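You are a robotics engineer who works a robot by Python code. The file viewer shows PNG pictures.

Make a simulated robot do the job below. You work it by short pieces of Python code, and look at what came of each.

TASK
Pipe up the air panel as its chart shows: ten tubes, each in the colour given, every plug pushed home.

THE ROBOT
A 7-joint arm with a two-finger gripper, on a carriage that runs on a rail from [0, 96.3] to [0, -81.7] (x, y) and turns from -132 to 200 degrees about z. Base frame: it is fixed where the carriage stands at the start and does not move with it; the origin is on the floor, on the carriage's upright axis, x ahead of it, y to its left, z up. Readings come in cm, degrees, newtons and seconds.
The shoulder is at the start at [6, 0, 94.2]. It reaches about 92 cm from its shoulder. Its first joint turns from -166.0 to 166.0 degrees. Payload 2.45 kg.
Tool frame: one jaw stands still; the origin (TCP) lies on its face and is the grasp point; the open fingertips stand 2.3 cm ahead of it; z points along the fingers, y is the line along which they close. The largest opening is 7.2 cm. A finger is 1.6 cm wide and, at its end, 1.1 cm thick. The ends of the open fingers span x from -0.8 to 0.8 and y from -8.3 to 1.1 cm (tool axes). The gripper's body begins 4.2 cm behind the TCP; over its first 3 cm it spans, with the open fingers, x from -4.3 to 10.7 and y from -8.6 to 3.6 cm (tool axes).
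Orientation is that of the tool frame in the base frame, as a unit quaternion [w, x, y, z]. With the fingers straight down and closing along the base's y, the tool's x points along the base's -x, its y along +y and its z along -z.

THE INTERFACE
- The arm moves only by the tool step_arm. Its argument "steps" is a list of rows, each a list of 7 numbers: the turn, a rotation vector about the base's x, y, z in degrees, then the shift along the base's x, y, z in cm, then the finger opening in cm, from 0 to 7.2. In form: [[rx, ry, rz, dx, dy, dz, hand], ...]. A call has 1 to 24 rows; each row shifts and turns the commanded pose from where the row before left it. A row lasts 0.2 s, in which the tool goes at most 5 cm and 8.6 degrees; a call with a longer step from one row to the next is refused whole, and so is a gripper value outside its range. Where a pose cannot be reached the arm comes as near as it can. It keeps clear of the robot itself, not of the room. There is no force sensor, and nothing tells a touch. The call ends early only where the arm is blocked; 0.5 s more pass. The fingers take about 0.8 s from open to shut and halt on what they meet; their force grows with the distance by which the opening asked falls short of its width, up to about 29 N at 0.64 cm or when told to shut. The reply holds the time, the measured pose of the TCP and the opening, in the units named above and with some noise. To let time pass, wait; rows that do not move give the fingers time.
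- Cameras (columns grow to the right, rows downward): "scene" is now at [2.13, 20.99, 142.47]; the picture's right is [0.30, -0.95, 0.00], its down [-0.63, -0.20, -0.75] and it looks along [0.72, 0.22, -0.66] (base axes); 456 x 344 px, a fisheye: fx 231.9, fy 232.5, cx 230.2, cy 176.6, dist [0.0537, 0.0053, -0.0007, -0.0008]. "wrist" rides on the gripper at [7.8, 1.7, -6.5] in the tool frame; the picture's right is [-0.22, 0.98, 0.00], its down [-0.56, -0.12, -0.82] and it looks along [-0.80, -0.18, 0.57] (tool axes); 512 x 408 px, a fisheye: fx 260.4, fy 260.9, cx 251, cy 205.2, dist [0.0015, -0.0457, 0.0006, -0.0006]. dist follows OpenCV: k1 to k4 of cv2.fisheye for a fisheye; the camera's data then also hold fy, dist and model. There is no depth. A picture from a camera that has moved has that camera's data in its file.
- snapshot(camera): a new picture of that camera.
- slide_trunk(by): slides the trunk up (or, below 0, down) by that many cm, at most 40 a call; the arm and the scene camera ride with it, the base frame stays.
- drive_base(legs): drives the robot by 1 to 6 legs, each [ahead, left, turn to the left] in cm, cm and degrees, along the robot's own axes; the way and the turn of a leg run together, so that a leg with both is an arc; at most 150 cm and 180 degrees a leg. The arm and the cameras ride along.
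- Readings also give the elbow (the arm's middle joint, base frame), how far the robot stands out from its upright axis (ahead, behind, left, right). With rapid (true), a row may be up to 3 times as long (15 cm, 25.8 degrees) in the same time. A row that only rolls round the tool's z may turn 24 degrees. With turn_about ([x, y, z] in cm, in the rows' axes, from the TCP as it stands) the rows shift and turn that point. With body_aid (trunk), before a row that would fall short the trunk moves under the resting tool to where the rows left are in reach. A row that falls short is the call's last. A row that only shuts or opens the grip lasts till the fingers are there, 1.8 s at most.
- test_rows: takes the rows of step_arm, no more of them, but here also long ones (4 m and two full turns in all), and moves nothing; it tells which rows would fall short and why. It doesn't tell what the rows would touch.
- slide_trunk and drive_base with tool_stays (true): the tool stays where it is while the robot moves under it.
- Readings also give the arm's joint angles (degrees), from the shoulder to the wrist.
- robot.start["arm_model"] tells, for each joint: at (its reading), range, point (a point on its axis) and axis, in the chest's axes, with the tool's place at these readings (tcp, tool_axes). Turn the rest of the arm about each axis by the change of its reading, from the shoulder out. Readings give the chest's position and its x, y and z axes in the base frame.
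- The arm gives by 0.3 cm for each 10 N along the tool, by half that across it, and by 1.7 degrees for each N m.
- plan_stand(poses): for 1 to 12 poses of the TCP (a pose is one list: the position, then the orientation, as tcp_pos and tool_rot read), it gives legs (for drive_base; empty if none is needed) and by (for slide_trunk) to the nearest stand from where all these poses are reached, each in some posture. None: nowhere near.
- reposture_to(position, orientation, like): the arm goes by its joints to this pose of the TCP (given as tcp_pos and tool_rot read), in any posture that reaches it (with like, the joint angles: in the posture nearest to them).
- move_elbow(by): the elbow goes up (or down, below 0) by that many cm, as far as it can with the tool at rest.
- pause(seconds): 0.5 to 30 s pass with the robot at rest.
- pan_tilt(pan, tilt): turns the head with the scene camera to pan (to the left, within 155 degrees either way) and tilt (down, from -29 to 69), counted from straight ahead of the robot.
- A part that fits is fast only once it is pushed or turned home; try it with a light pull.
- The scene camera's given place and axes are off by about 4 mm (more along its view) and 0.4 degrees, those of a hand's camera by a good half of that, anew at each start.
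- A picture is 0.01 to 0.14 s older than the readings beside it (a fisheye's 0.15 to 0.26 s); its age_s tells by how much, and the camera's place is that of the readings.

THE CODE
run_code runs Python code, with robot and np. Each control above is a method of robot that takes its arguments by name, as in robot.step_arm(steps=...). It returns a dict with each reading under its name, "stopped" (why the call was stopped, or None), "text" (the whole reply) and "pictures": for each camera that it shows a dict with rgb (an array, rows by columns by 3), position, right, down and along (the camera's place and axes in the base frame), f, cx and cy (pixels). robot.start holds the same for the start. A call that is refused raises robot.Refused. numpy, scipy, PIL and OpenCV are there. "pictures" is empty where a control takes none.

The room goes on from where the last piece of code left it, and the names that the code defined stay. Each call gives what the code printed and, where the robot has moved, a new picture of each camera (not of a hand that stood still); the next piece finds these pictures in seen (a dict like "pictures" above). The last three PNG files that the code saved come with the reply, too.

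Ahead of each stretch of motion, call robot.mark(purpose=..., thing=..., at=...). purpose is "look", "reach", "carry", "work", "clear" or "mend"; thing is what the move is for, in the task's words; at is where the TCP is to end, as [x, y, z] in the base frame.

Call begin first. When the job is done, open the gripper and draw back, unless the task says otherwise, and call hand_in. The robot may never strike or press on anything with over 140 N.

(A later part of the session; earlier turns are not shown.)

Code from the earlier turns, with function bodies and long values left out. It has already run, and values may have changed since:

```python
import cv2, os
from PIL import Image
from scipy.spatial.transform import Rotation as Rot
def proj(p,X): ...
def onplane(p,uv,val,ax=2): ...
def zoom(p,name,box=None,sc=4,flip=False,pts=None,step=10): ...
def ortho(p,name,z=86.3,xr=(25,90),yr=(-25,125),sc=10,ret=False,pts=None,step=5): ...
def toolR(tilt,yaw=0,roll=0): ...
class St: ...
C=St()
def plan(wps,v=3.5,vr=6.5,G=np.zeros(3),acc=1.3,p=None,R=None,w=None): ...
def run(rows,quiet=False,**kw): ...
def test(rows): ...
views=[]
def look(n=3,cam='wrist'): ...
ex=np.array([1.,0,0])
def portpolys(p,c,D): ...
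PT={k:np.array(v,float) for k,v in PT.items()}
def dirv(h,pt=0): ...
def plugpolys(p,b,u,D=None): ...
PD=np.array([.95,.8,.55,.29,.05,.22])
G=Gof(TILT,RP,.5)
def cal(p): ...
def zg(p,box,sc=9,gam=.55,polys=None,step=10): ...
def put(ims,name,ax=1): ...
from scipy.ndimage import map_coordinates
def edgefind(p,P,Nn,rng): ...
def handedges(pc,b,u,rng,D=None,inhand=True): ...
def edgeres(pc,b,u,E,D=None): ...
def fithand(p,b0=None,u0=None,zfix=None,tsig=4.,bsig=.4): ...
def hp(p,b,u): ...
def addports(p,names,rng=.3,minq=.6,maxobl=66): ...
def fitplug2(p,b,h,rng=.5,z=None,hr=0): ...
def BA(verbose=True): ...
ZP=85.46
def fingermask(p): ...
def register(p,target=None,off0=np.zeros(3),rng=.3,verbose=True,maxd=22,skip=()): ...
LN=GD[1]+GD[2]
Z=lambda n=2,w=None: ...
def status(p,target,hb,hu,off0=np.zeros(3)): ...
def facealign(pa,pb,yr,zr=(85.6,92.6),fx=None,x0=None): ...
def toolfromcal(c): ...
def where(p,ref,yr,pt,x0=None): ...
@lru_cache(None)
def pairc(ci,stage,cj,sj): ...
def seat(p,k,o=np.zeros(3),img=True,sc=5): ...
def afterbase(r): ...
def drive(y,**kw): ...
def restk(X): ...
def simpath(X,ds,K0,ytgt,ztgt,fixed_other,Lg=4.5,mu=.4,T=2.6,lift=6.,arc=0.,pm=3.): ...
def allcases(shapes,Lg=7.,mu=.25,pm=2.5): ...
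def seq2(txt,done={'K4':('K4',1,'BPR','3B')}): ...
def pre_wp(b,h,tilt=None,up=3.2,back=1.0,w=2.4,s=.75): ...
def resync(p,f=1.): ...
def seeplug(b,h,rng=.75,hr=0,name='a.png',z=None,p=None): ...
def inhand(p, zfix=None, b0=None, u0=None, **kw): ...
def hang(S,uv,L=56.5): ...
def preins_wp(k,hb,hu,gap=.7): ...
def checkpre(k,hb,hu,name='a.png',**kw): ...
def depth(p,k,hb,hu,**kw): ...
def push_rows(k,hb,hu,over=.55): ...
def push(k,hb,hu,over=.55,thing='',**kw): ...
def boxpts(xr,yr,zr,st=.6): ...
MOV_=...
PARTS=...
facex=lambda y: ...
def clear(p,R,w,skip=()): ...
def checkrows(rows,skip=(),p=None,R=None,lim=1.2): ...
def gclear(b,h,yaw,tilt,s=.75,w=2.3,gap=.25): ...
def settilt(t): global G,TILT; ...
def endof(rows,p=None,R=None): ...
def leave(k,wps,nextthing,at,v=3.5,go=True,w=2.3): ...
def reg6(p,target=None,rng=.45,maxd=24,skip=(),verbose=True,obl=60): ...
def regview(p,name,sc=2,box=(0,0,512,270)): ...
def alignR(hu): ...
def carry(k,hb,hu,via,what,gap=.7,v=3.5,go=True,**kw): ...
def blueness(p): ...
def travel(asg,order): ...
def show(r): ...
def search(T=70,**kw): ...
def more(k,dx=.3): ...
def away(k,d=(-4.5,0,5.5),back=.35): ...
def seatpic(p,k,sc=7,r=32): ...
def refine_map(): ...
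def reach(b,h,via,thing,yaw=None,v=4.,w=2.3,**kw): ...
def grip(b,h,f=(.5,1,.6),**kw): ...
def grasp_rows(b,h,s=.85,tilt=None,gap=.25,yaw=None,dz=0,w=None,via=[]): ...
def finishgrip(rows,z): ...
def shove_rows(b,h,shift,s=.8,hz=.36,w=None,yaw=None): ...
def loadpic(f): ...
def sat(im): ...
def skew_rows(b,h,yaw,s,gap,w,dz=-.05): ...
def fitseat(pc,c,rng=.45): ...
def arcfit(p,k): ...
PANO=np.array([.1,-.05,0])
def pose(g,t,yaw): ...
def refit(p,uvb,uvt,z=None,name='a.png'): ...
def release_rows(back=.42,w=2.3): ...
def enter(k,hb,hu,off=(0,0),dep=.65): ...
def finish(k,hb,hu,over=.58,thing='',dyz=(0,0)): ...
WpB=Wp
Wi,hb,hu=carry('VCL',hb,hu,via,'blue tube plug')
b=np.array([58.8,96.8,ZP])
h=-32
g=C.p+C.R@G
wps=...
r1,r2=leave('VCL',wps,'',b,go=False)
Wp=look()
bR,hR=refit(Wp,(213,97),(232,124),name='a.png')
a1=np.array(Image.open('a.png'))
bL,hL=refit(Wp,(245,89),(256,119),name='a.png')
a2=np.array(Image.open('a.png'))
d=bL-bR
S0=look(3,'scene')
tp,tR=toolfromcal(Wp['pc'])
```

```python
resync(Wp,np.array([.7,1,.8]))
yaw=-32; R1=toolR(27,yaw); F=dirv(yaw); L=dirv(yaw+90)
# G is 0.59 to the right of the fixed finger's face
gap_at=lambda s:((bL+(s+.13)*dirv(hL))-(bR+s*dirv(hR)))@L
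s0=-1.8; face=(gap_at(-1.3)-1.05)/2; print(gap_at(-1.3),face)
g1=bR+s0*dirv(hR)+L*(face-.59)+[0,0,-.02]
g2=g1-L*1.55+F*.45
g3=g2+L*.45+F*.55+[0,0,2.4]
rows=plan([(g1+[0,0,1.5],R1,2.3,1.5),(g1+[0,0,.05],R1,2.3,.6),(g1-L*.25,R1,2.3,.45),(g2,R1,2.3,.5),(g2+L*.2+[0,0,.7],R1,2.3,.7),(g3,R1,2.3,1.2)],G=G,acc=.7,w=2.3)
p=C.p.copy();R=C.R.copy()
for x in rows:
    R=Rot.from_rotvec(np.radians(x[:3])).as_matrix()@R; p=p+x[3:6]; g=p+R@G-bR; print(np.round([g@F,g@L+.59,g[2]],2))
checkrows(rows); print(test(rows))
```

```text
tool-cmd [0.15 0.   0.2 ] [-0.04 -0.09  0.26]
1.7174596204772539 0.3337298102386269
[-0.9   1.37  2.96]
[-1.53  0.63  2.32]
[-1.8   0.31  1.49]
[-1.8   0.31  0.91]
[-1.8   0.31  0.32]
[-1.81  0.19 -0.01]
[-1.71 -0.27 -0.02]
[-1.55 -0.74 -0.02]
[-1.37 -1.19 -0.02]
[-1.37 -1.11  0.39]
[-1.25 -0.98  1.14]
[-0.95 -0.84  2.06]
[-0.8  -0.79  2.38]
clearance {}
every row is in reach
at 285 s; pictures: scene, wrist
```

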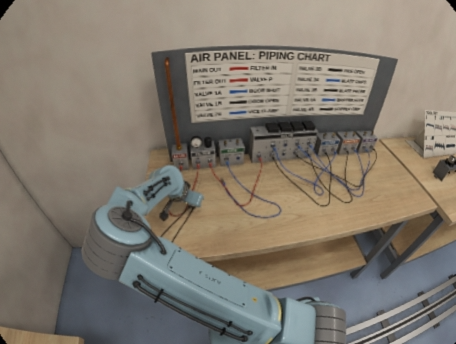

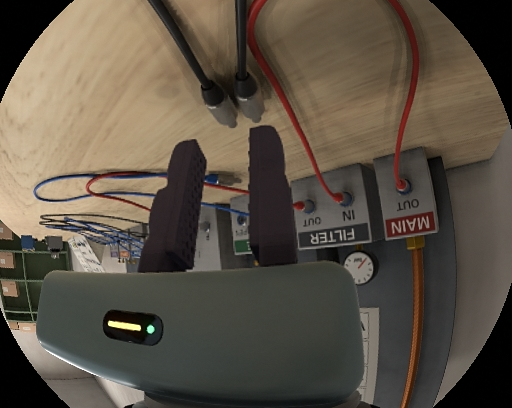

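```python
robot.mark(purpose='reach',thing='black tube plug for VALVE 2B (part it from its twin to make room for the finger)',at=(bR+.75*F-1.2*L-R1@G).tolist())
run(rows+Z(2,2.3))
Wp=look(); reg6(Wp,maxd=40)
put([zg(Wp,(170,50,310,180),6,.7)],'a.png')
ortho(Wp['pc']|{'rgb':Wp['rgb']},'b.png',z=ZP,xr=(52,68),yr=(89,105),sc=50,step=1)
```

```text
t 287.7 rows 15 tcp [57.02 96.56 89.78] err [0.27 0.26 0.03] [-0.04 -0.08 -0.25] w 2.27 stopped None
reg [-0.   -0.29  0.03] [-0.02 -0.06  0.01] FIN:0.3 MAIN:0.6 FOUT:0.2 P:0.1 seats {'FIN': 1.97, 'MAIN': 2.16, 'FOUT': 1.97, 'P': 1.89}
at 288 s; pictures: scene, wrist, a.png, b.png
```

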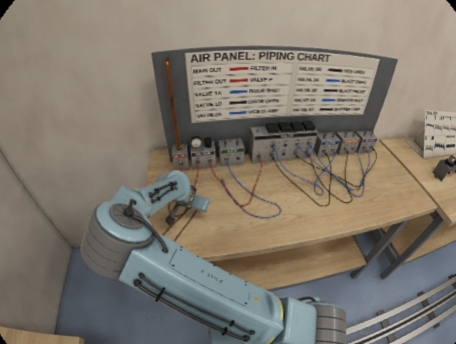

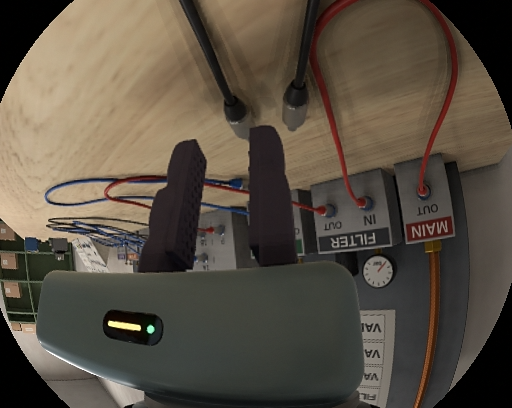

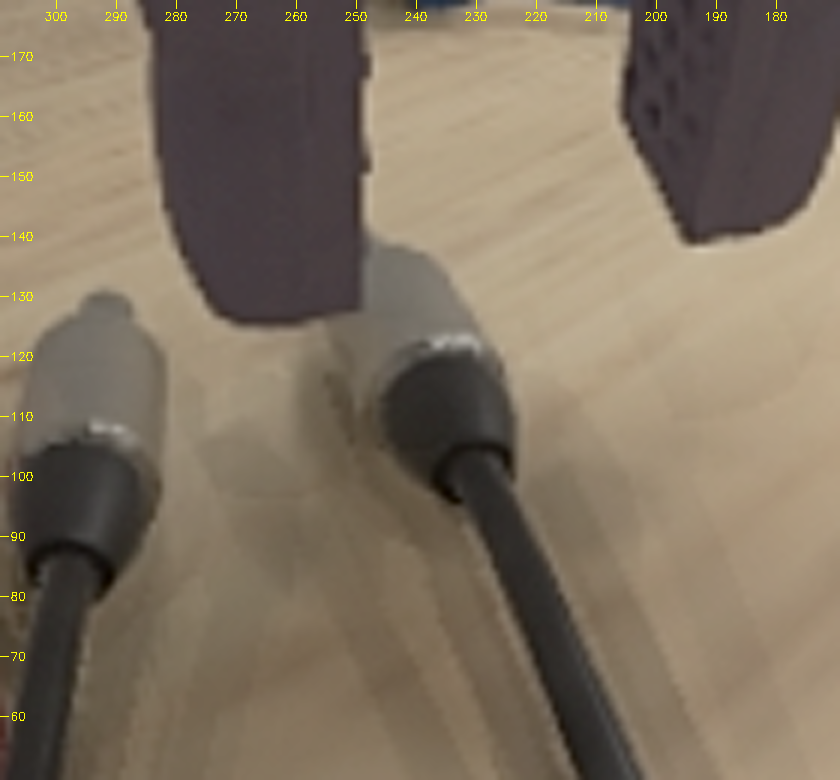

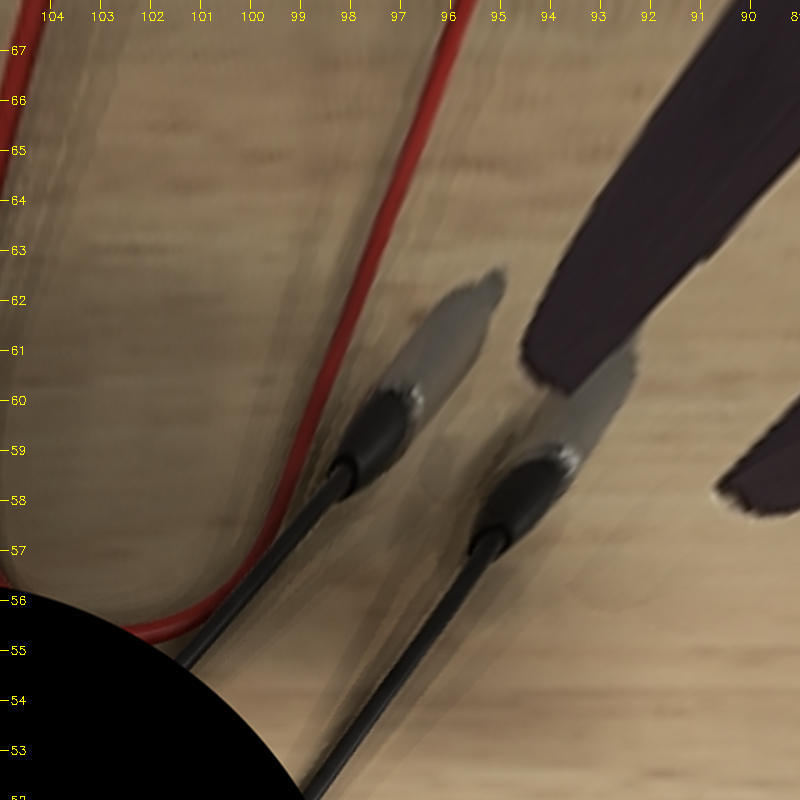

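```python
bL2,hL2=refit(Wp,(295,97),(292,128),name='c.png')
b,h=refit(Wp,(236,112),(250,138),name='a.png')
print((bL2-b)@dirv(h+90))
```

```text
by eye [59.29 97.42 85.46] -37.3 length 3.65
plug [59.25 97.51 85.46] -38.5
by eye [58.11 94.56 85.46] -32.3 length 3.66
plug [57.99 94.64 85.46] -32.3
3.102200849372317
at 288 s; pictures: c.png, a.png
```

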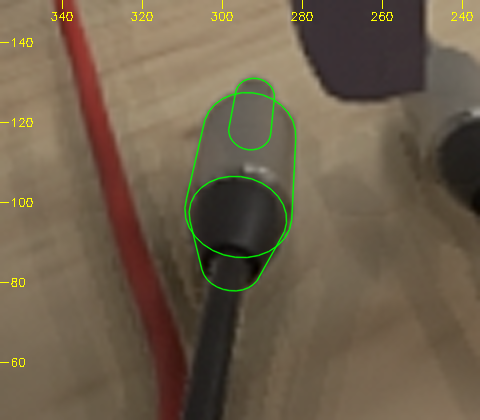

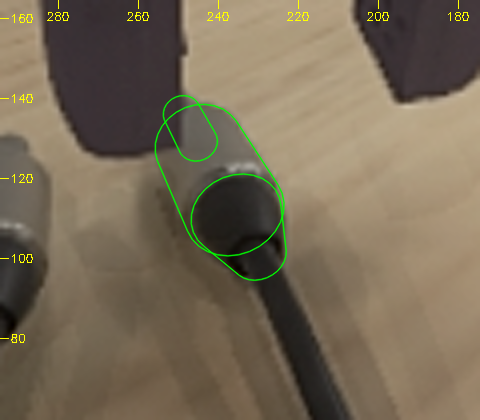

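```python
Wg,hb,hu=grip(b,h,f=(.7,1,.7),s=.72,gap=.22)
```

```text
tool-cmd [-0.02  0.08  0.  ] [-0.03  0.01 -0.22]
clearance {}
t 291.0 rows 9 tcp [58.6  95.34 87.48] err [0.32 0.12 0.16] [ 0.02 -0.07  0.35] w 1.19 stopped None
reg [-0.01 -0.07  0.05] [-0.01 -0.02  0.01] FIN:0.3 FOUT:0.2 seats {'FIN': 1.95, 'FOUT': 2.02}
tool-cmd [-0.08  0.06  0.13] tip over bench 0.23
band [ 0.8  -0.67  1.8 ] grip at s=0.68, axis above G -0.04, tilt 25.4 yaw 0.2 rms 0.60
at 291 s; pictures: scene, wrist, b.png
```

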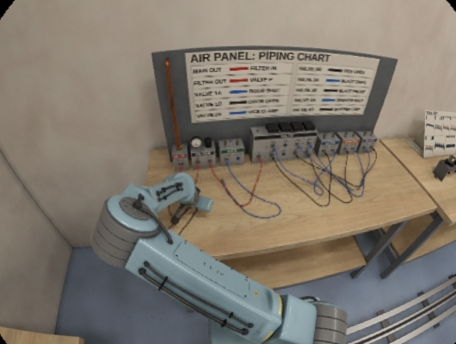

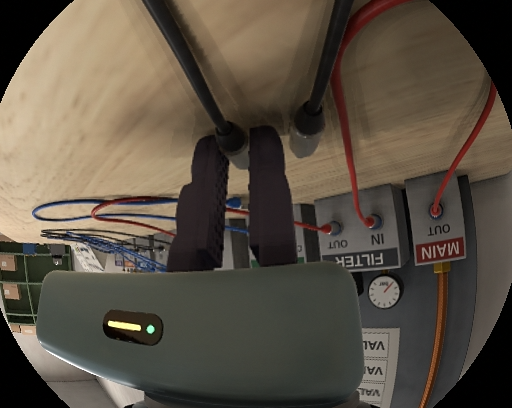

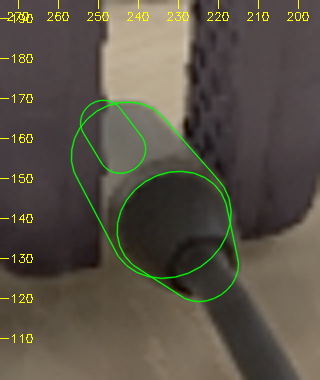

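```python
S1=S0  # scene picture with the arm to the left
print(len(views),[(p['id'],np.round(p['position']).tolist()) for p in views[-14:]])
def ray(p,uv,z): return onplane(p,uv,z)[0]
def apparent(xy): return proj(S1,np.array([xy[0]+0,xy[1],85.3]))[0]
A1=[(80,56.7),(77,56.4),(75,55.8),(72,54.4),(70,53),(67,50),(64,46.5)]
B1=[(80,58.9),(77,58.7),(73,58),(70,57.3),(66,55.5),(62,53.5),(57,51)]
pv=[p for p in views[-14:] if 'pc' in p]
ims=[]
for p in [views[-12],WpB]:
    im=cv2.resize((255*(p['rgb']/255.)**.7).astype(np.uint8)[60:330,0:200],None,fx=4,fy=4,interpolation=cv2.INTER_CUBIC)
    for Ls,col in((A1,(255,255,0)),):
        for xy in Ls:
            uv=apparent(xy)
            for z in range(85,95):
                X=ray(S1,uv,z)-[.9,0,0]; q=(proj(p['pc'],X)[0]-[0,60]+.5)*4
                cv2.circle(im,tuple(np.round(q).astype(int)),2 if z%5 else 4,col if z%5 else (0,255,0),-1)
    ims.append(im[::-1,::-1])
put(ims,'a.png')
```

```text
101 [(87, [65.0, 75.0, 91.0]), (88, [64.0, 76.0, 90.0]), (89, [64.0, 74.0, 90.0]), (90, [66.0, 69.0, 93.0]), (91, [68.0, 69.0, 93.0]), (92, [69.0, 69.0, 93.0]), (93, [56.0, 76.0, 93.0]), (94, [57.0, 75.0, 90.0]), (95, [67.0, 83.0, 93.0]), (96, [68.0, 83.0, 94.0]), (97, [69.0, 83.0, 94.0]), (98, [51.0, 105.0, 93.0]), (99, [50.0, 103.0, 92.0]), (100, [51.0, 102.0, 90.0])]
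Traceback (most recent call last):
  File "code143", line 15, in <module>
    X=ray(S1,uv,z)-[.9,0,0]; q=(proj(p['pc'],X)[0]-[0,60]+.5)*4
      ~~~^^^^^^^^^
  File "code143", line 3, in ray
    def ray(p,uv,z): return onplane(p,uv,z)[0]
                            ~~~~~~~^^^^^^^^
  File "code2", line 24, in onplane
    d=ray(p,uv); t=(val-p['position'][ax])/d[:,ax]
TypeError: ray() missing 1 required positional argument: 'z'
at 291 s; pictures: none, as the robot has not moved
```

```python
import linecache,re
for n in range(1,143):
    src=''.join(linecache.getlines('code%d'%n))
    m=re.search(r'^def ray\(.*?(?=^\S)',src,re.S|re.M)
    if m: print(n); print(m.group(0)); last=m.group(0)
exec(last,globals())
print(onplane(S1,proj(S1,np.array([60,70,85.3]))[0],85.3))
```

```text
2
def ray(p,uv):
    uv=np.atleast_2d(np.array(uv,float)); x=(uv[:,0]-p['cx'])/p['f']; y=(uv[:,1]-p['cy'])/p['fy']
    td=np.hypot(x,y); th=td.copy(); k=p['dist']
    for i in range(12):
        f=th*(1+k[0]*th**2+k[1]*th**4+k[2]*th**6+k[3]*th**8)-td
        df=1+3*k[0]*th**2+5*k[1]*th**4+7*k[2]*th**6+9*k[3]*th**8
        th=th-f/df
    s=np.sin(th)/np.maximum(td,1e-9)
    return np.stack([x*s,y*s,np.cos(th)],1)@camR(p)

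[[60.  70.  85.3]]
at 291 s; pictures: none, as the robot has not moved
```

```python
ims=[]
for p in [views[90],views[93]]:
    im=cv2.resize((255*(p['rgb']/255.)**.7).astype(np.uint8)[100:330,0:170],None,fx=4,fy=4,interpolation=cv2.INTER_CUBIC)
    for xy in A1:
        uv=apparent(xy)
        for z in range(85,95):
            X=onplane(S1,uv,z)[0]-[.9,0,0]; q=(proj(p['pc'],X)[0]-[0,100]+.5)*4
            cv2.circle(im,tuple(np.round(q).astype(int)),2 if z%5 else 4,(255,255,0) if z%5 else (0,255,0),-1)
    ims.append(im[::-1,::-1])
put(ims,'a.png')
for xy in A1: print(xy,[np.round(onplane(S1,apparent(xy),z)[0]-[.9,0,0],1).tolist() for z in (87,90,93)])
```

```text
(80, 56.7) [[77.1, 57.6, 87.0], [73.7, 59.2, 90.0], [70.2, 60.7, 93.0]]
(77, 56.4) [[74.2, 57.3, 87.0], [70.9, 58.9, 90.0], [67.5, 60.5, 93.0]]
(75, 55.8) [[72.3, 56.7, 87.0], [69.0, 58.3, 90.0], [65.8, 59.9, 93.0]]
(72, 54.4) [[69.3, 55.3, 87.0], [66.2, 57.0, 90.0], [63.1, 58.7, 93.0]]
(70, 53) [[67.4, 54.0, 87.0], [64.4, 55.7, 90.0], [61.3, 57.4, 93.0]]
(67, 50) [[64.5, 51.1, 87.0], [61.6, 52.9, 90.0], [58.7, 54.8, 93.0]]
(64, 46.5) [[61.5, 47.6, 87.0], [58.8, 49.7, 90.0], [56.0, 51.7, 93.0]]
at 291 s; pictures: a.png
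```

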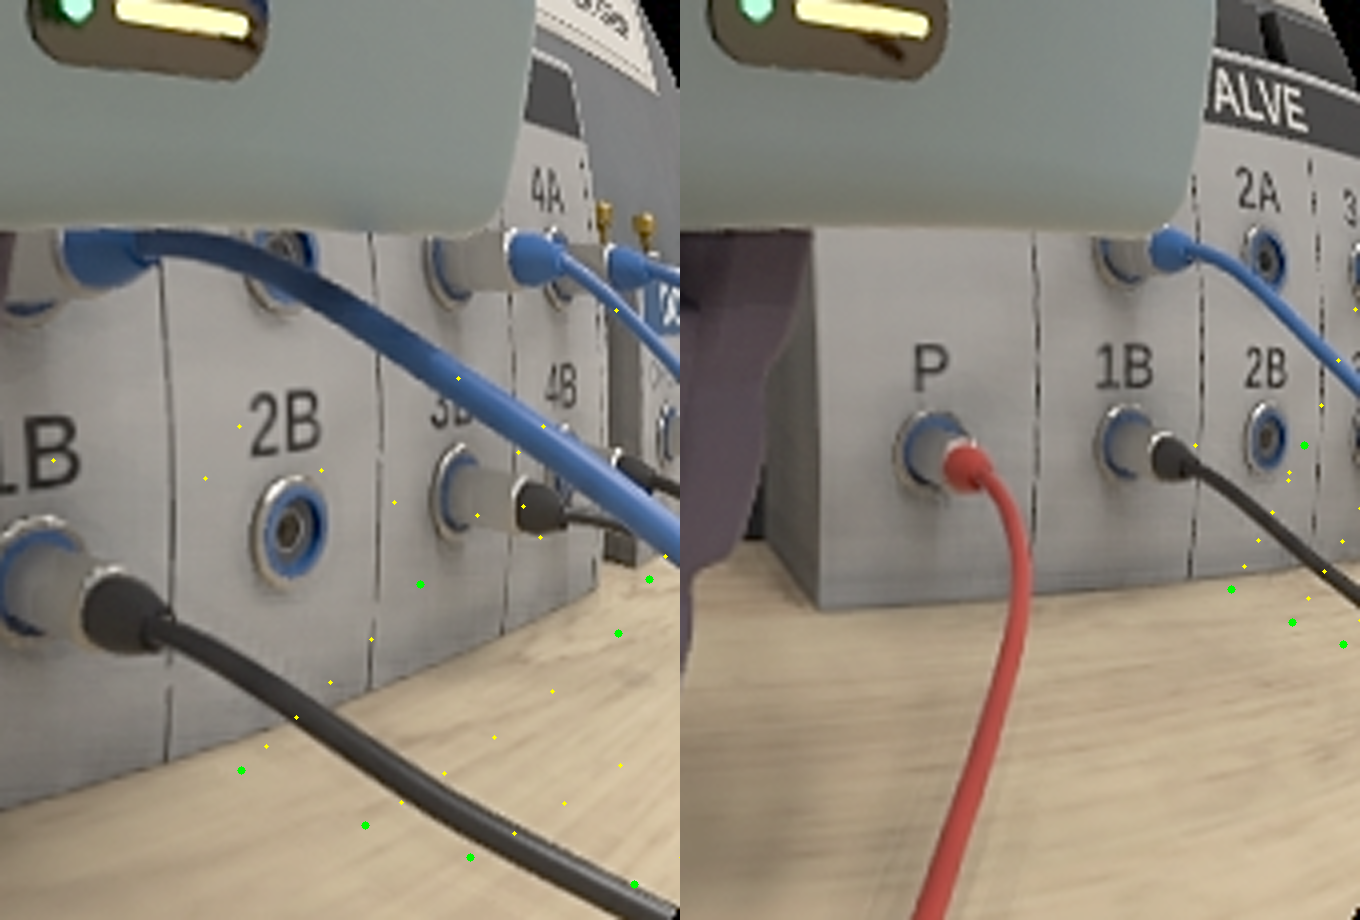

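```python
nose=C.p+C.R@(hb+LN*hu); print(nose)
via=[(nose+[.4,-1.0,3.0],-32,2.),(np.array([63,84,92.]),-32,3.5),(np.array([66,68,93.5]),-27,3.5),(np.array([69.5,57.2,93.2]),-14,3.),(np.array([73.5,54.7,91.3]),-4,2.2),(np.array([77.2,54.46,89.3]),0,1.6)]
rows=carry('2B',hb,hu,via,'black tube plug',go=False)
print(test(rows))
Wi,hb,hu=carry('2B',hb,hu,via,'black tube plug')
print(arcfit(Wi,'2B'),hb,hu)
put([zg(Wi,(215,125,265,195),9,.7,polys=hp(Wi,hb,hu)[:3]+portpolys(Wi['pc'],PT['2B'],PD)[:3]),zg(Wi,(215,125,265,195),9,.7)],'a.png')
```

```text
[61.01 92.72 85.55]
23 rows
clearance {}
every row is in reach
23 rows
clearance {}
t 296.1 rows 24 tcp [76.2  55.27 90.65] err [ 0.18  0.15 -0.1 ] [ 0.2  -0.04  0.16] w 1.19 stopped None
t 296.3 rows 1 tcp [76.19 55.27 90.66] err [ 0.17  0.15 -0.09] [ 0.09 -0.04  0.14] w 1.19 stopped None
reg [-0.1   0.07  0.04] [-0.    0.03 -0.03] 3B:0.4 1B:0.1 4B:0.7 seats {'3B': 2.07, '1B': 2.01, '4B': 1.95}
tool-cmd [-0.14  0.12 -0.22] [0.14 0.   0.14]
band [ 0.78 -0.67  1.8 ] grip at s=0.66, axis above G -0.03, tilt 25.0 yaw -0.1 rms 0.46
tip-port [-0.83  0.13 -0.2 ] axis [1.   0.   0.02]
(array([-0.06,  0.02]), 21) [ 0.79 -0.67  1.8 ] [-0.9   0.    0.43]
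at 296 s; pictures: scene, wrist, a.png
```

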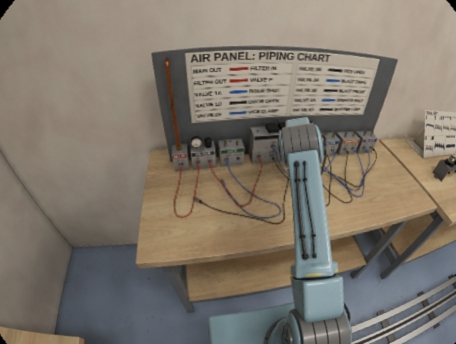

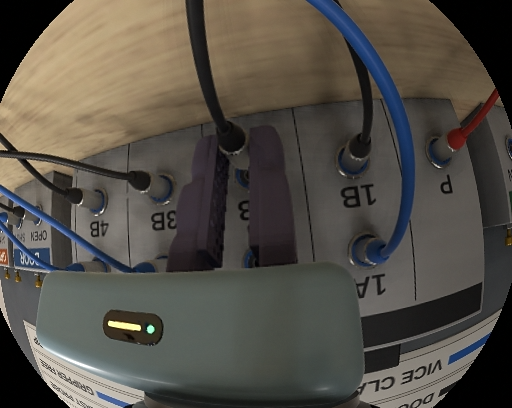

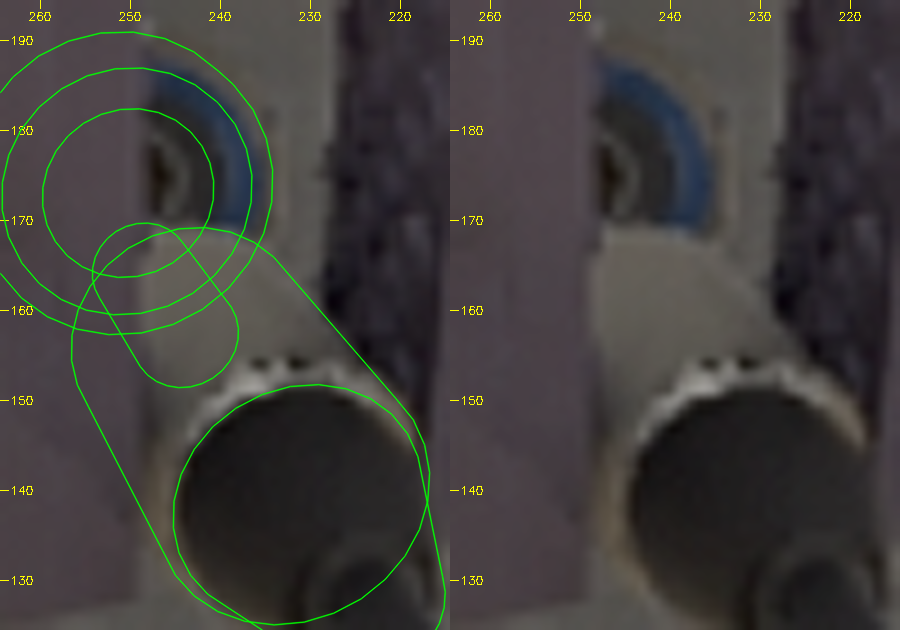

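```python
checkrows(push_rows('2B',hb,hu,.2),skip=('2B',))
We=enter('2B',hb,hu,off=(-.03,-.04),dep=.68)
```

```text
clearance {'body': (0.4, '3A', 6), 'fix': (0.56, 'block39', 6), 'mov': (0.56, 'block39', 6)}
t 297.9 rows 7 tcp [77.79 55.18 90.76] err [0.4  0.08 0.05] [ 0.2  -0.02  0.16] w 1.19 stopped None
reg [-0.07  0.    0.02] [0.   0.02 0.  ] 3B:0.4 1B:0.1 4B:0.6 seats {'3B': 2.03, '1B': 1.99, '4B': 1.92}
nose-port [ 0.78 -0.05 -0.01] slip -0.05 give cam [ 0.04 -0.03  0.02] give joints [ 0.09  0.05 -0.07] turn [ 0.2  -0.02  0.16]
at 298 s; pictures: scene, wrist, a.png
```

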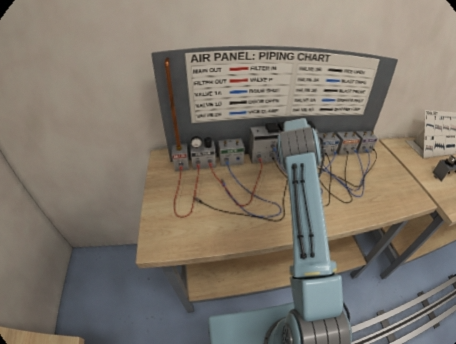

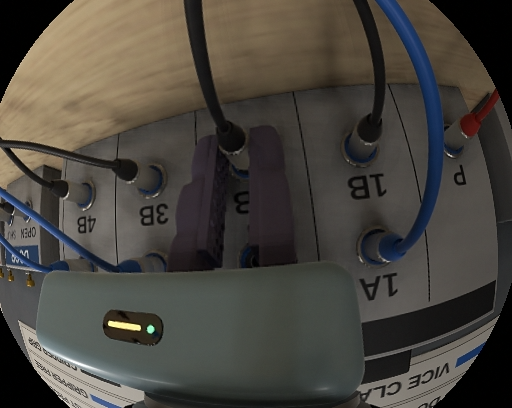

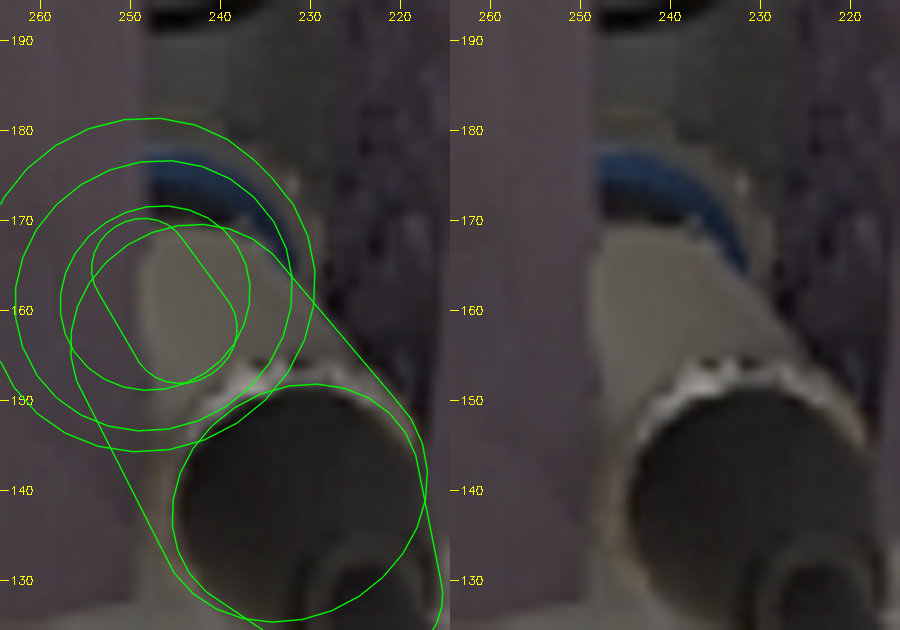

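```python
Wh,d=finish('2B',hb,hu,over=.58,thing='K1')
print(clear(*toolfromcal(Wh['pc']),1.18,('2B',)))
S0=look(3,'scene')
ortho(S0,'b.png',z=85.3,xr=(40,84),yr=(52,110),sc=18)
```

```text
t 299.1 rows 6 tcp [78.81 55.07 90.84] err [-0.02 -0.03  0.13] [0.09 0.92 0.14] w 1.19 stopped None
reg [ 0.01 -0.04  0.09] [ 0.   -0.01  0.37] 3B:0.5 1B:0.1 1A:0.2 4B:0.6 P:0.9 seats {'3B': 2.01, '1B': 1.97, '1A': 2.07, '4B': 1.92, 'P': 1.86}
band(no slip) 1.83, slip -0.08, lateral [0.04 0.05] give [-0.34 -0.    0.04] pitch 0.89
{'body': (np.float64(0.29386774863422715), 'block39'), 'ring': (np.float64(1.4890520517024974), 'block39'), 'cam': (np.float64(6.889494421373428), 'bench'), 'fix': (np.float64(0.5192153320266755), 'block39'), 'mov': (np.float64(0.5233687908063871), 'block39')}
at 299 s; pictures: scene, wrist, a.png, b.png
```

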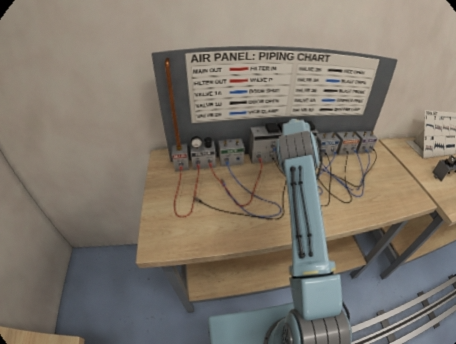

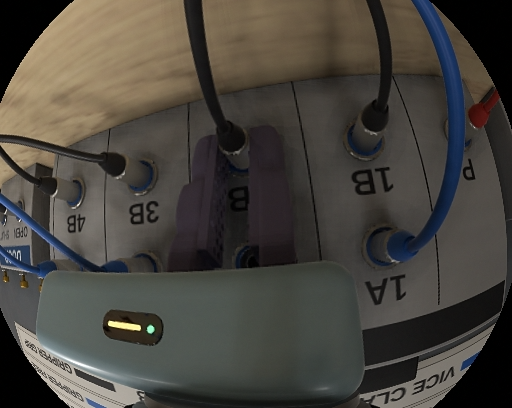

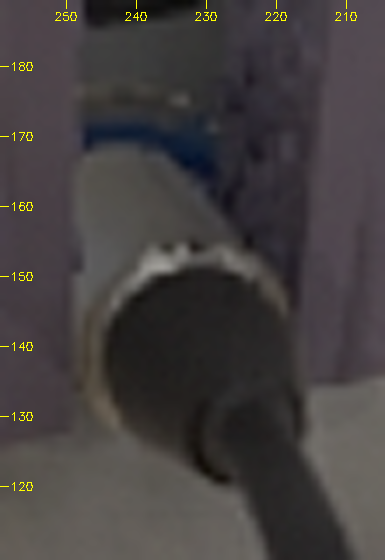

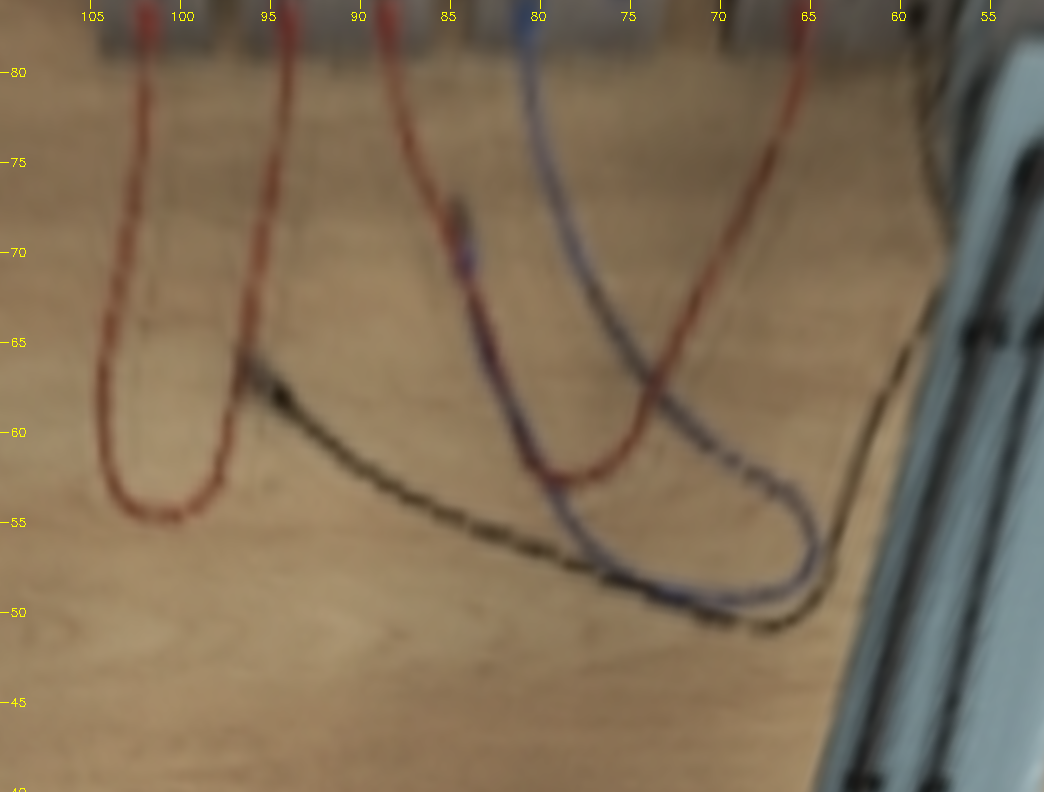

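```python
def redpts(p,box):
    im=p['rgb'].astype(float); r=im[...,0]/(im.sum(2)+10); m=(r>.5)&(im[...,0]>50)
    x0,y0,x1,y1=box; mm=np.zeros_like(m); mm[y0:y1,x0:x1]=m[y0:y1,x0:x1]; return mm,r
p1=views[93]; p2=views[94]; p3=views[99]
m1,r1=redpts(p1,(335,0,375,200))
cl=[]
for v in range(4,196,12):
    us=np.where(m1[v])[0]
    if len(us): cl.append((np.average(us,weights=r1[v,us]-.45),v))
from scipy.ndimage import gaussian_filter
out=[]
for uv in cl:
    zs=np.arange(84.9,89.3,.05); X=np.array([onplane(p1['pc'],uv,z)[0] for z in zs]); res=[]
    for p in (p2,p3,views[98],S0):
        im=p['rgb'].astype(float); r=gaussian_filter(im[...,0]/(im.sum(2)+10),.8)
        Xq=X+([.9,0,0] if p is S0 else 0); q=proj(p.get('pc',p),Xq); s=map_coordinates(r,q[:,::-1].T,order=1); i=s.argmax(); res.append((round(float(zs[i]),2),round(float(s[i]),2)))
    z=np.mean([res[1][0],res[2][0]]); print(np.round(uv),res,np.round(onplane(p1['pc'],uv,z)[0],1))
bB,hB=refit(p1,(331,122),(317,143),name='a.png')
put([zg(views[99],(150,150,330,230),6,.7)],'b.png')
put([zg(p2,(320,0,460,200),5,.7)],'c.png')
```

```text
[357.   4.] [(84.9, 0.65), (85.1, 0.58), (85.05, 0.56), (89.25, 0.4)] [60.4 81.1 85.1]
[357.  16.] [(85.15, 0.66), (87.6, 0.55), (87.55, 0.56), (89.05, 0.4)] [59.6 79.6 87.6]
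[355.  28.] [(85.1, 0.65), (87.7, 0.53), (87.65, 0.54), (88.55, 0.4)] [60.  79.7 87.7]
[354.  40.] [(85.15, 0.64), (87.85, 0.43), (87.8, 0.52), (88.6, 0.4)] [60.3 79.8 87.8]
[352.  52.] [(85.2, 0.63), (89.25, 0.4), (87.95, 0.52), (85.05, 0.4)] [60.2 79.4 88.6]
[351.  64.] [(85.2, 0.63), (89.25, 0.37), (88.05, 0.55), (85.15, 0.41)] [60.6 79.6 88.6]
[350.  76.] [(85.4, 0.63), (84.9, 0.38), (88.25, 0.54), (85.3, 0.41)] [63.3 81.7 86.6]
[349.  88.] [(85.65, 0.61), (85.85, 0.51), (88.4, 0.52), (85.2, 0.41)] [63.5 81.6 87.1]
[349. 100.] [(85.75, 0.6), (86.0, 0.55), (88.65, 0.47), (85.5, 0.42)] [64.1 81.9 87.3]
[349. 112.] [(85.95, 0.59), (86.2, 0.59), (85.1, 0.38), (85.2, 0.4)] [67.5 84.3 85.6]
[349. 124.] [(86.15, 0.59), (86.5, 0.53), (86.45, 0.51), (85.65, 0.42)] [67.5 84.1 86.5]
[349. 136.] [(86.55, 0.58), (86.75, 0.54), (86.7, 0.54), (86.2, 0.44)] [68.6 84.7 86.7]
[350. 148.] [(86.8, 0.6), (85.1, 0.39), (87.0, 0.58), (86.55, 0.43)] [71.7 86.9 86. ]
[350. 160.] [(87.05, 0.59), (84.9, 0.39), (87.35, 0.53), (86.75, 0.43)] [74.  88.3 86.1]
[350. 172.] [(87.7, 0.57), (85.45, 0.54), (85.65, 0.57), (87.45, 0.43)] [78.9 91.4 85.6]
[347. 184.] [(88.15, 0.57), (86.6, 0.55), (86.75, 0.55), (88.0, 0.42)] [79.6 91.3 86.7]
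by eye [69.18 83.97 85.46] 7.9 length 3.29
plug [68.69 83.79 85.46] 6.7
at 299 s; pictures: a.png, b.png, c.png
```

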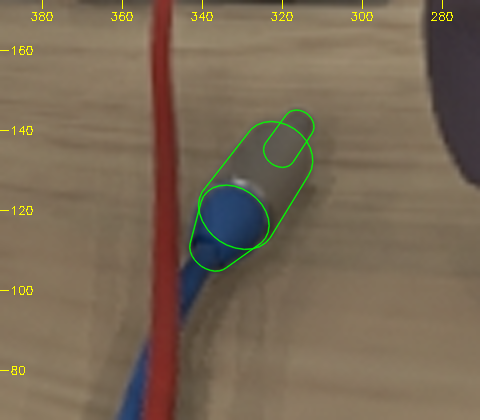

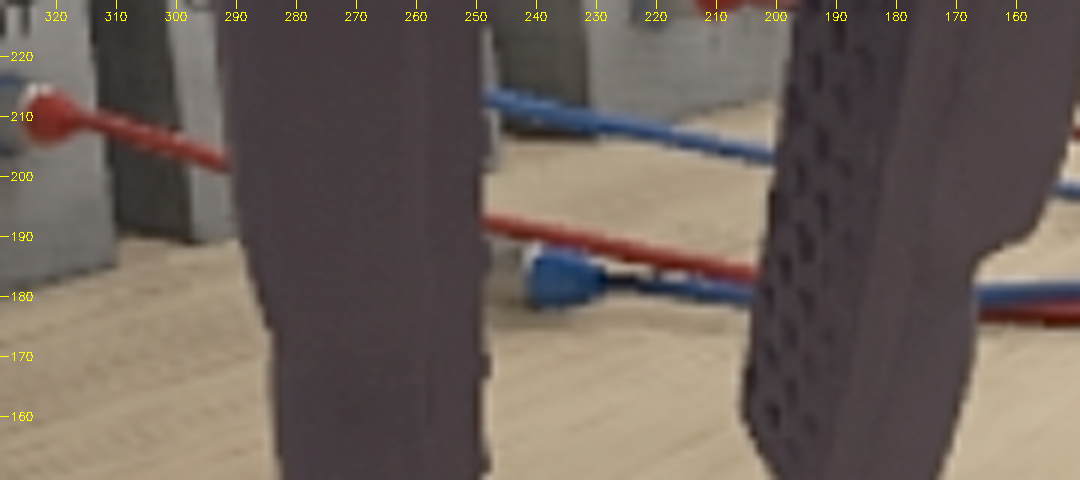

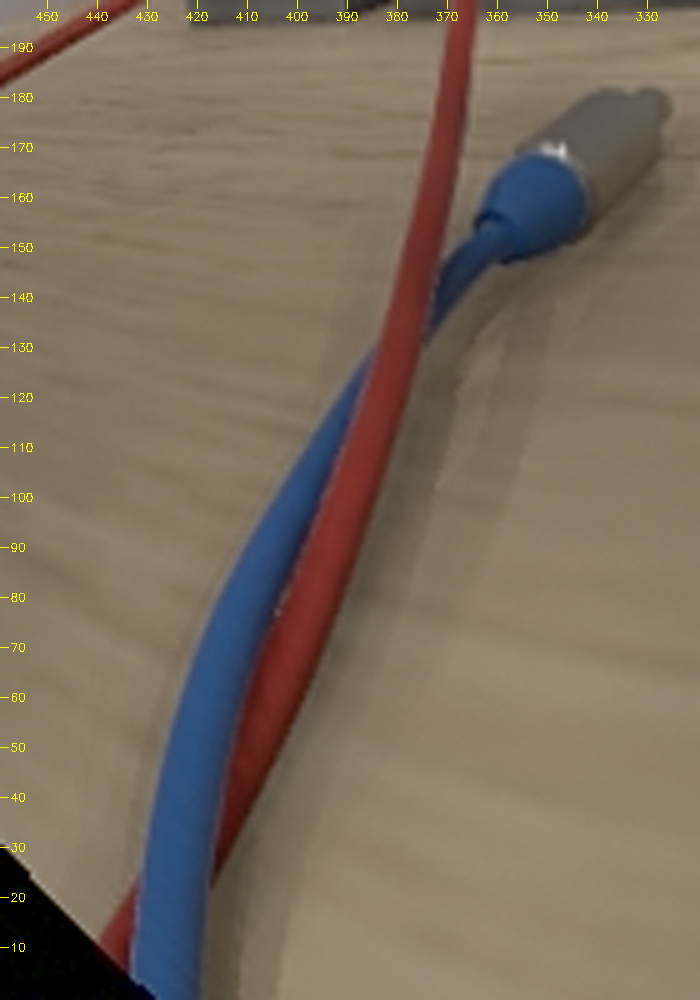

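```python
put([zg(views[98],(60,150,180,220),8,.7),zg(views[99],(70,160,190,230),8,.7),zg(views[100],(60,180,180,235),8,.7)],'a.png',0)
S0=look(8,'scene')
uv=proj(S0,np.array([59,78,85.3]))[0].astype(int); zoom(S0,'b.png',(uv[0]-35,uv[1]-35,uv[0]+45,uv[1]+30),12)
```

```text
at 299 s; pictures: a.png, b.png
```

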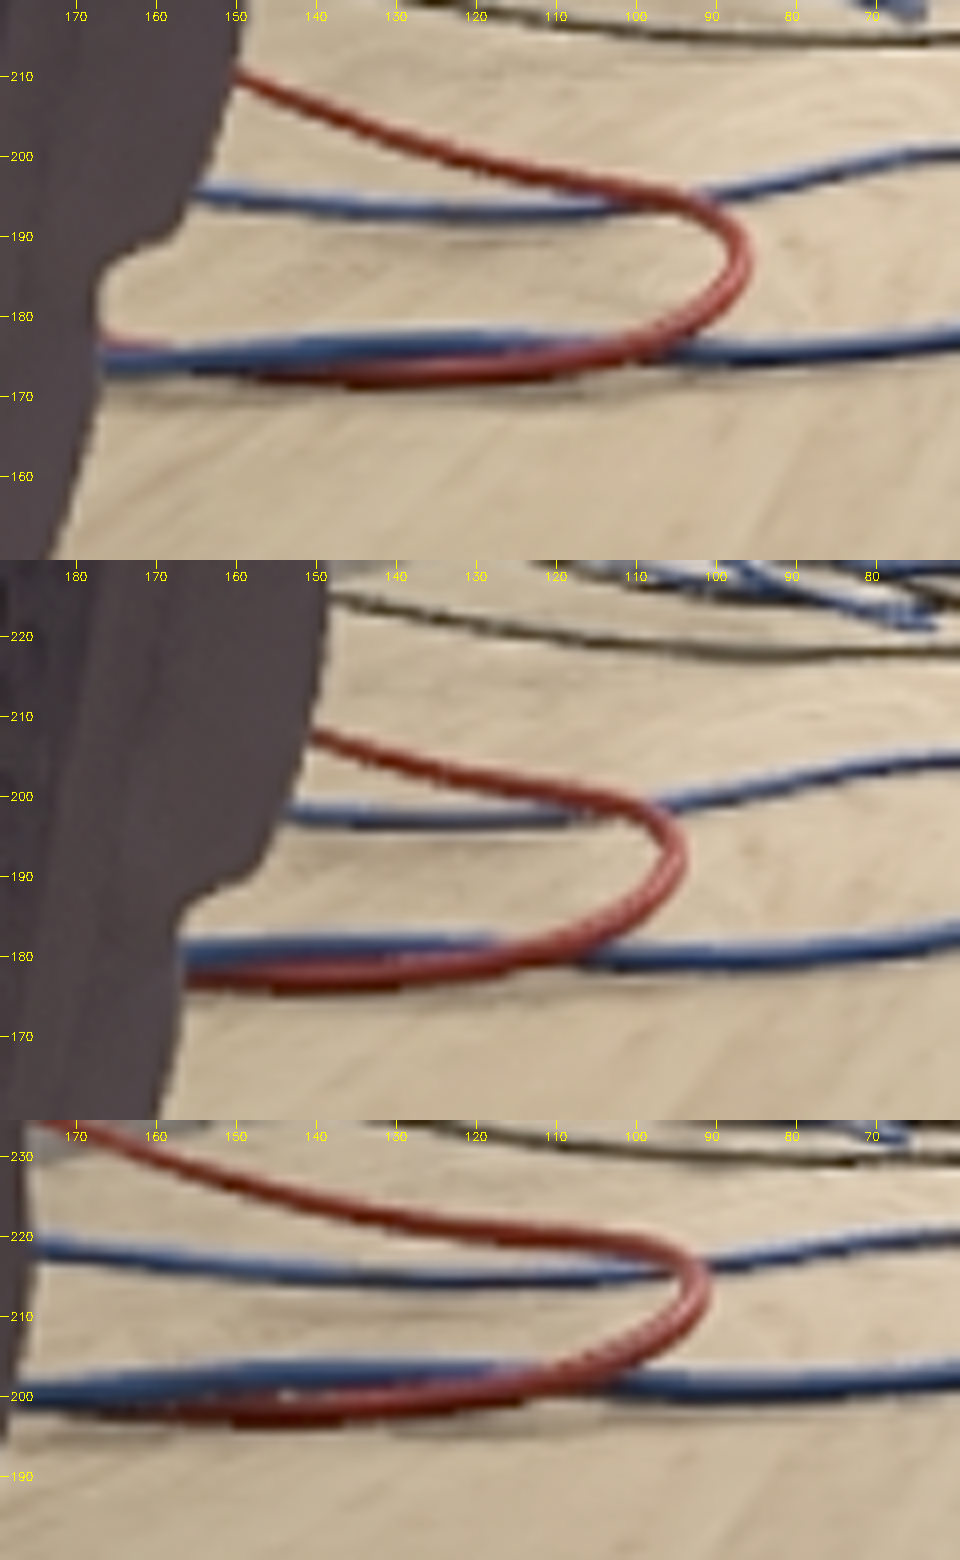

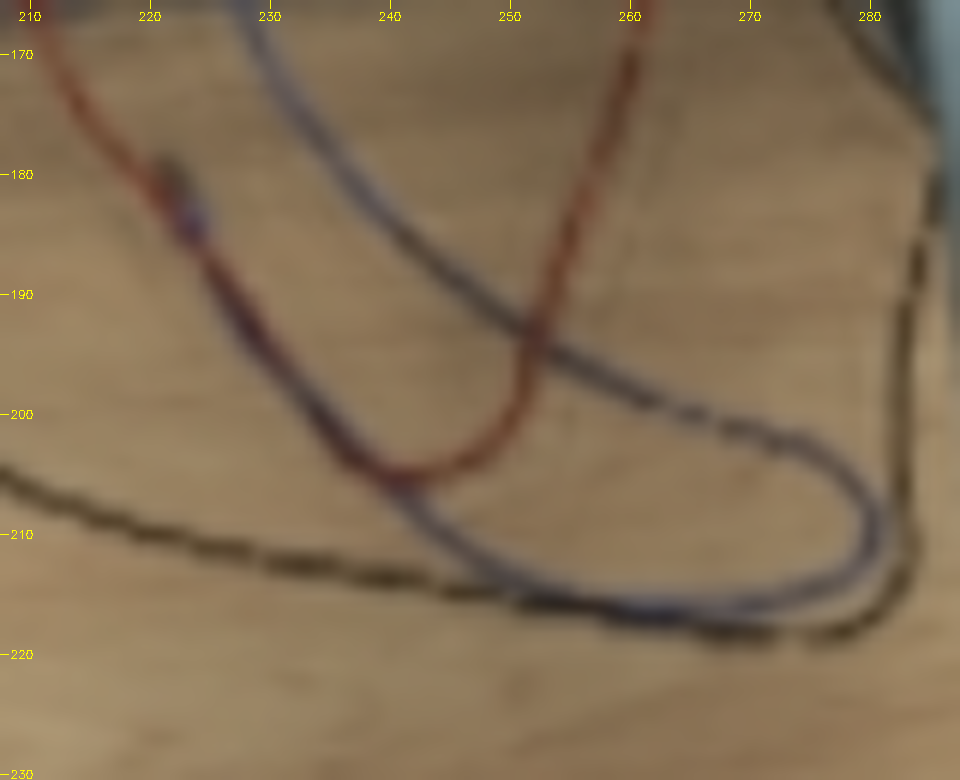

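```python
b=bB.copy(); h=hB; yaw=10
g=C.p+C.R@G
tgt=b+.2*dirv(h)-.5*dirv(h+90)+[0,0,3.4]
wps=[(g+[-4.5,.6,5.0],toolR(26,0),2.3,2.5),(np.array([70.3,62,95.]),toolR(25,3),2.3,3.5),(np.array([68.8,76,92.5]),toolR(24,8),2.3,3.5),(tgt,toolR(24,yaw),2.3,2.2)]
r1,r2=leave('2B',wps,'',b,go=False); print(len(r1),len(r2)); print(test(r1+r2))
leave('2B',wps,'blue tube plug for VALVE 2A',(b+.75*dirv(h)-toolR(24,yaw)@G).tolist())
settilt(24)
Wp,b,h=seeplug(b,h,rng=.5,hr=8)
ortho(Wp['pc']|{'rgb':Wp['rgb']},'b.png',z=ZP,xr=(62,78),yr=(76,92),sc=50,step=1)
```

```text
clearance {'body': (0.36, '3A', 2), 'fix': (0.6, 'block39', 0), 'mov': (0.6, 'block39', 0)}
4 16
every row is in reach
clearance {'body': (0.36, '3A', 2), 'fix': (0.6, 'block39', 0), 'mov': (0.6, 'block39', 0)}
t 303.9 rows 18 tcp [68.91 83.42 90.94] err [ 0.74 -0.36  0.13] [-0.22  0.12 -0.19] w 2.26 stopped None
reg [0.02 0.   0.09] [-0.02  0.   -0.01] P:0.1 seats {'P': 1.86}
plug [68.82 83.45 85.46] heading -9.1 q 0.46
at 304 s; pictures: scene, wrist, a.png, b.png
```

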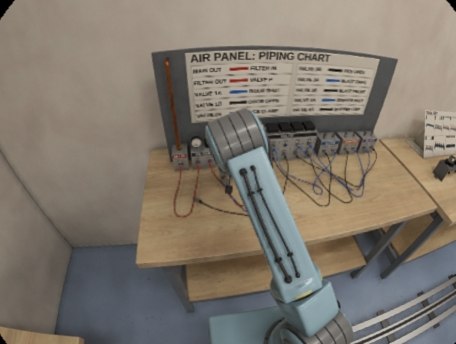

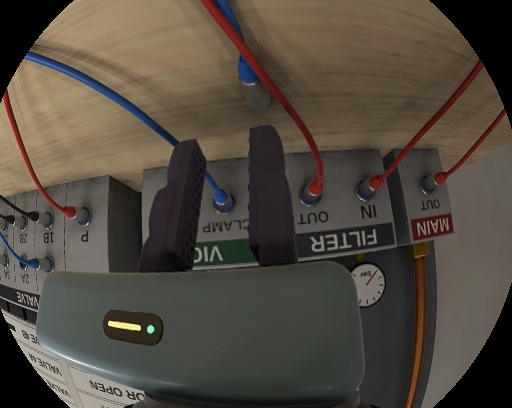

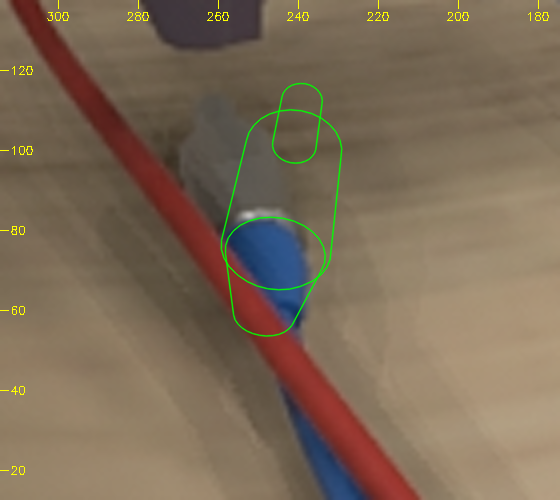

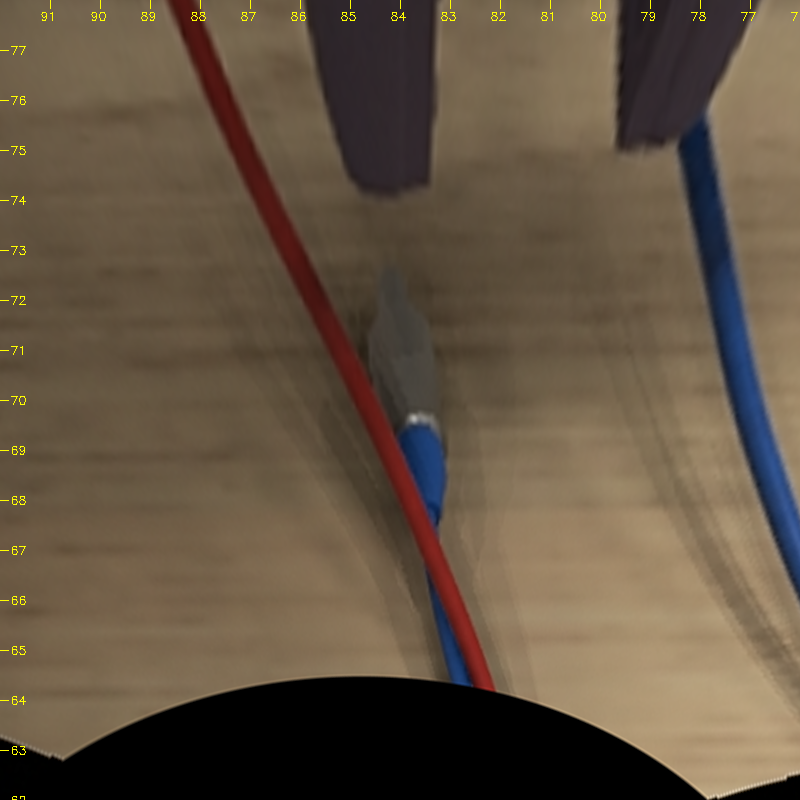

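```python
pc=cal(Wp); pc['position']=pc['position']-PANO
for k in ['FOUT','FIN','MAIN','P','VCL','1B']:
    r=fitseat(pc|{'fm':fingermask(Wp)},PT[k],.45); print(k,None if r is None else (np.round(r[0]-PT[k],2),round(r[1],2),round(r[2],2)))
pc=Wp['pc']
polys=[]
for k in ['FOUT','FIN','MAIN','P','VCL']: polys+=portpolys(pc,PT[k],PD)[:1]+plugpolys(pc,PT[k]-[2.0,0,0],ex)[2:3]
put([zg(Wp,(190,160,460,230),5,.7,polys=polys)],'b.png')
b,h=refit(Wp,(250,74),(260,109),name='a.png')
```

```text
FOUT (array([ 0.  ,  0.02, -0.24]), 0, np.float64(1.64))
FIN (array([ 0.  ,  0.15, -0.27]), 0, np.float64(1.59))
MAIN (array([ 0.  ,  0.38, -0.26]), 0, np.float64(1.5))
P (array([ 0.  , -0.02, -0.12]), np.float64(0.69), np.float64(1.86))
VCL (array([ 0.  , -0.15, -0.22]), 0, np.float64(1.65))
1B (array([ 0.  ,  0.08, -0.05]), np.float64(0.8), np.float64(1.95))
by eye [68.86 83.65 85.46] 8.3 length 3.29
plug [68.74 83.68 85.46] 8.3
at 304 s; pictures: b.png, a.png
```

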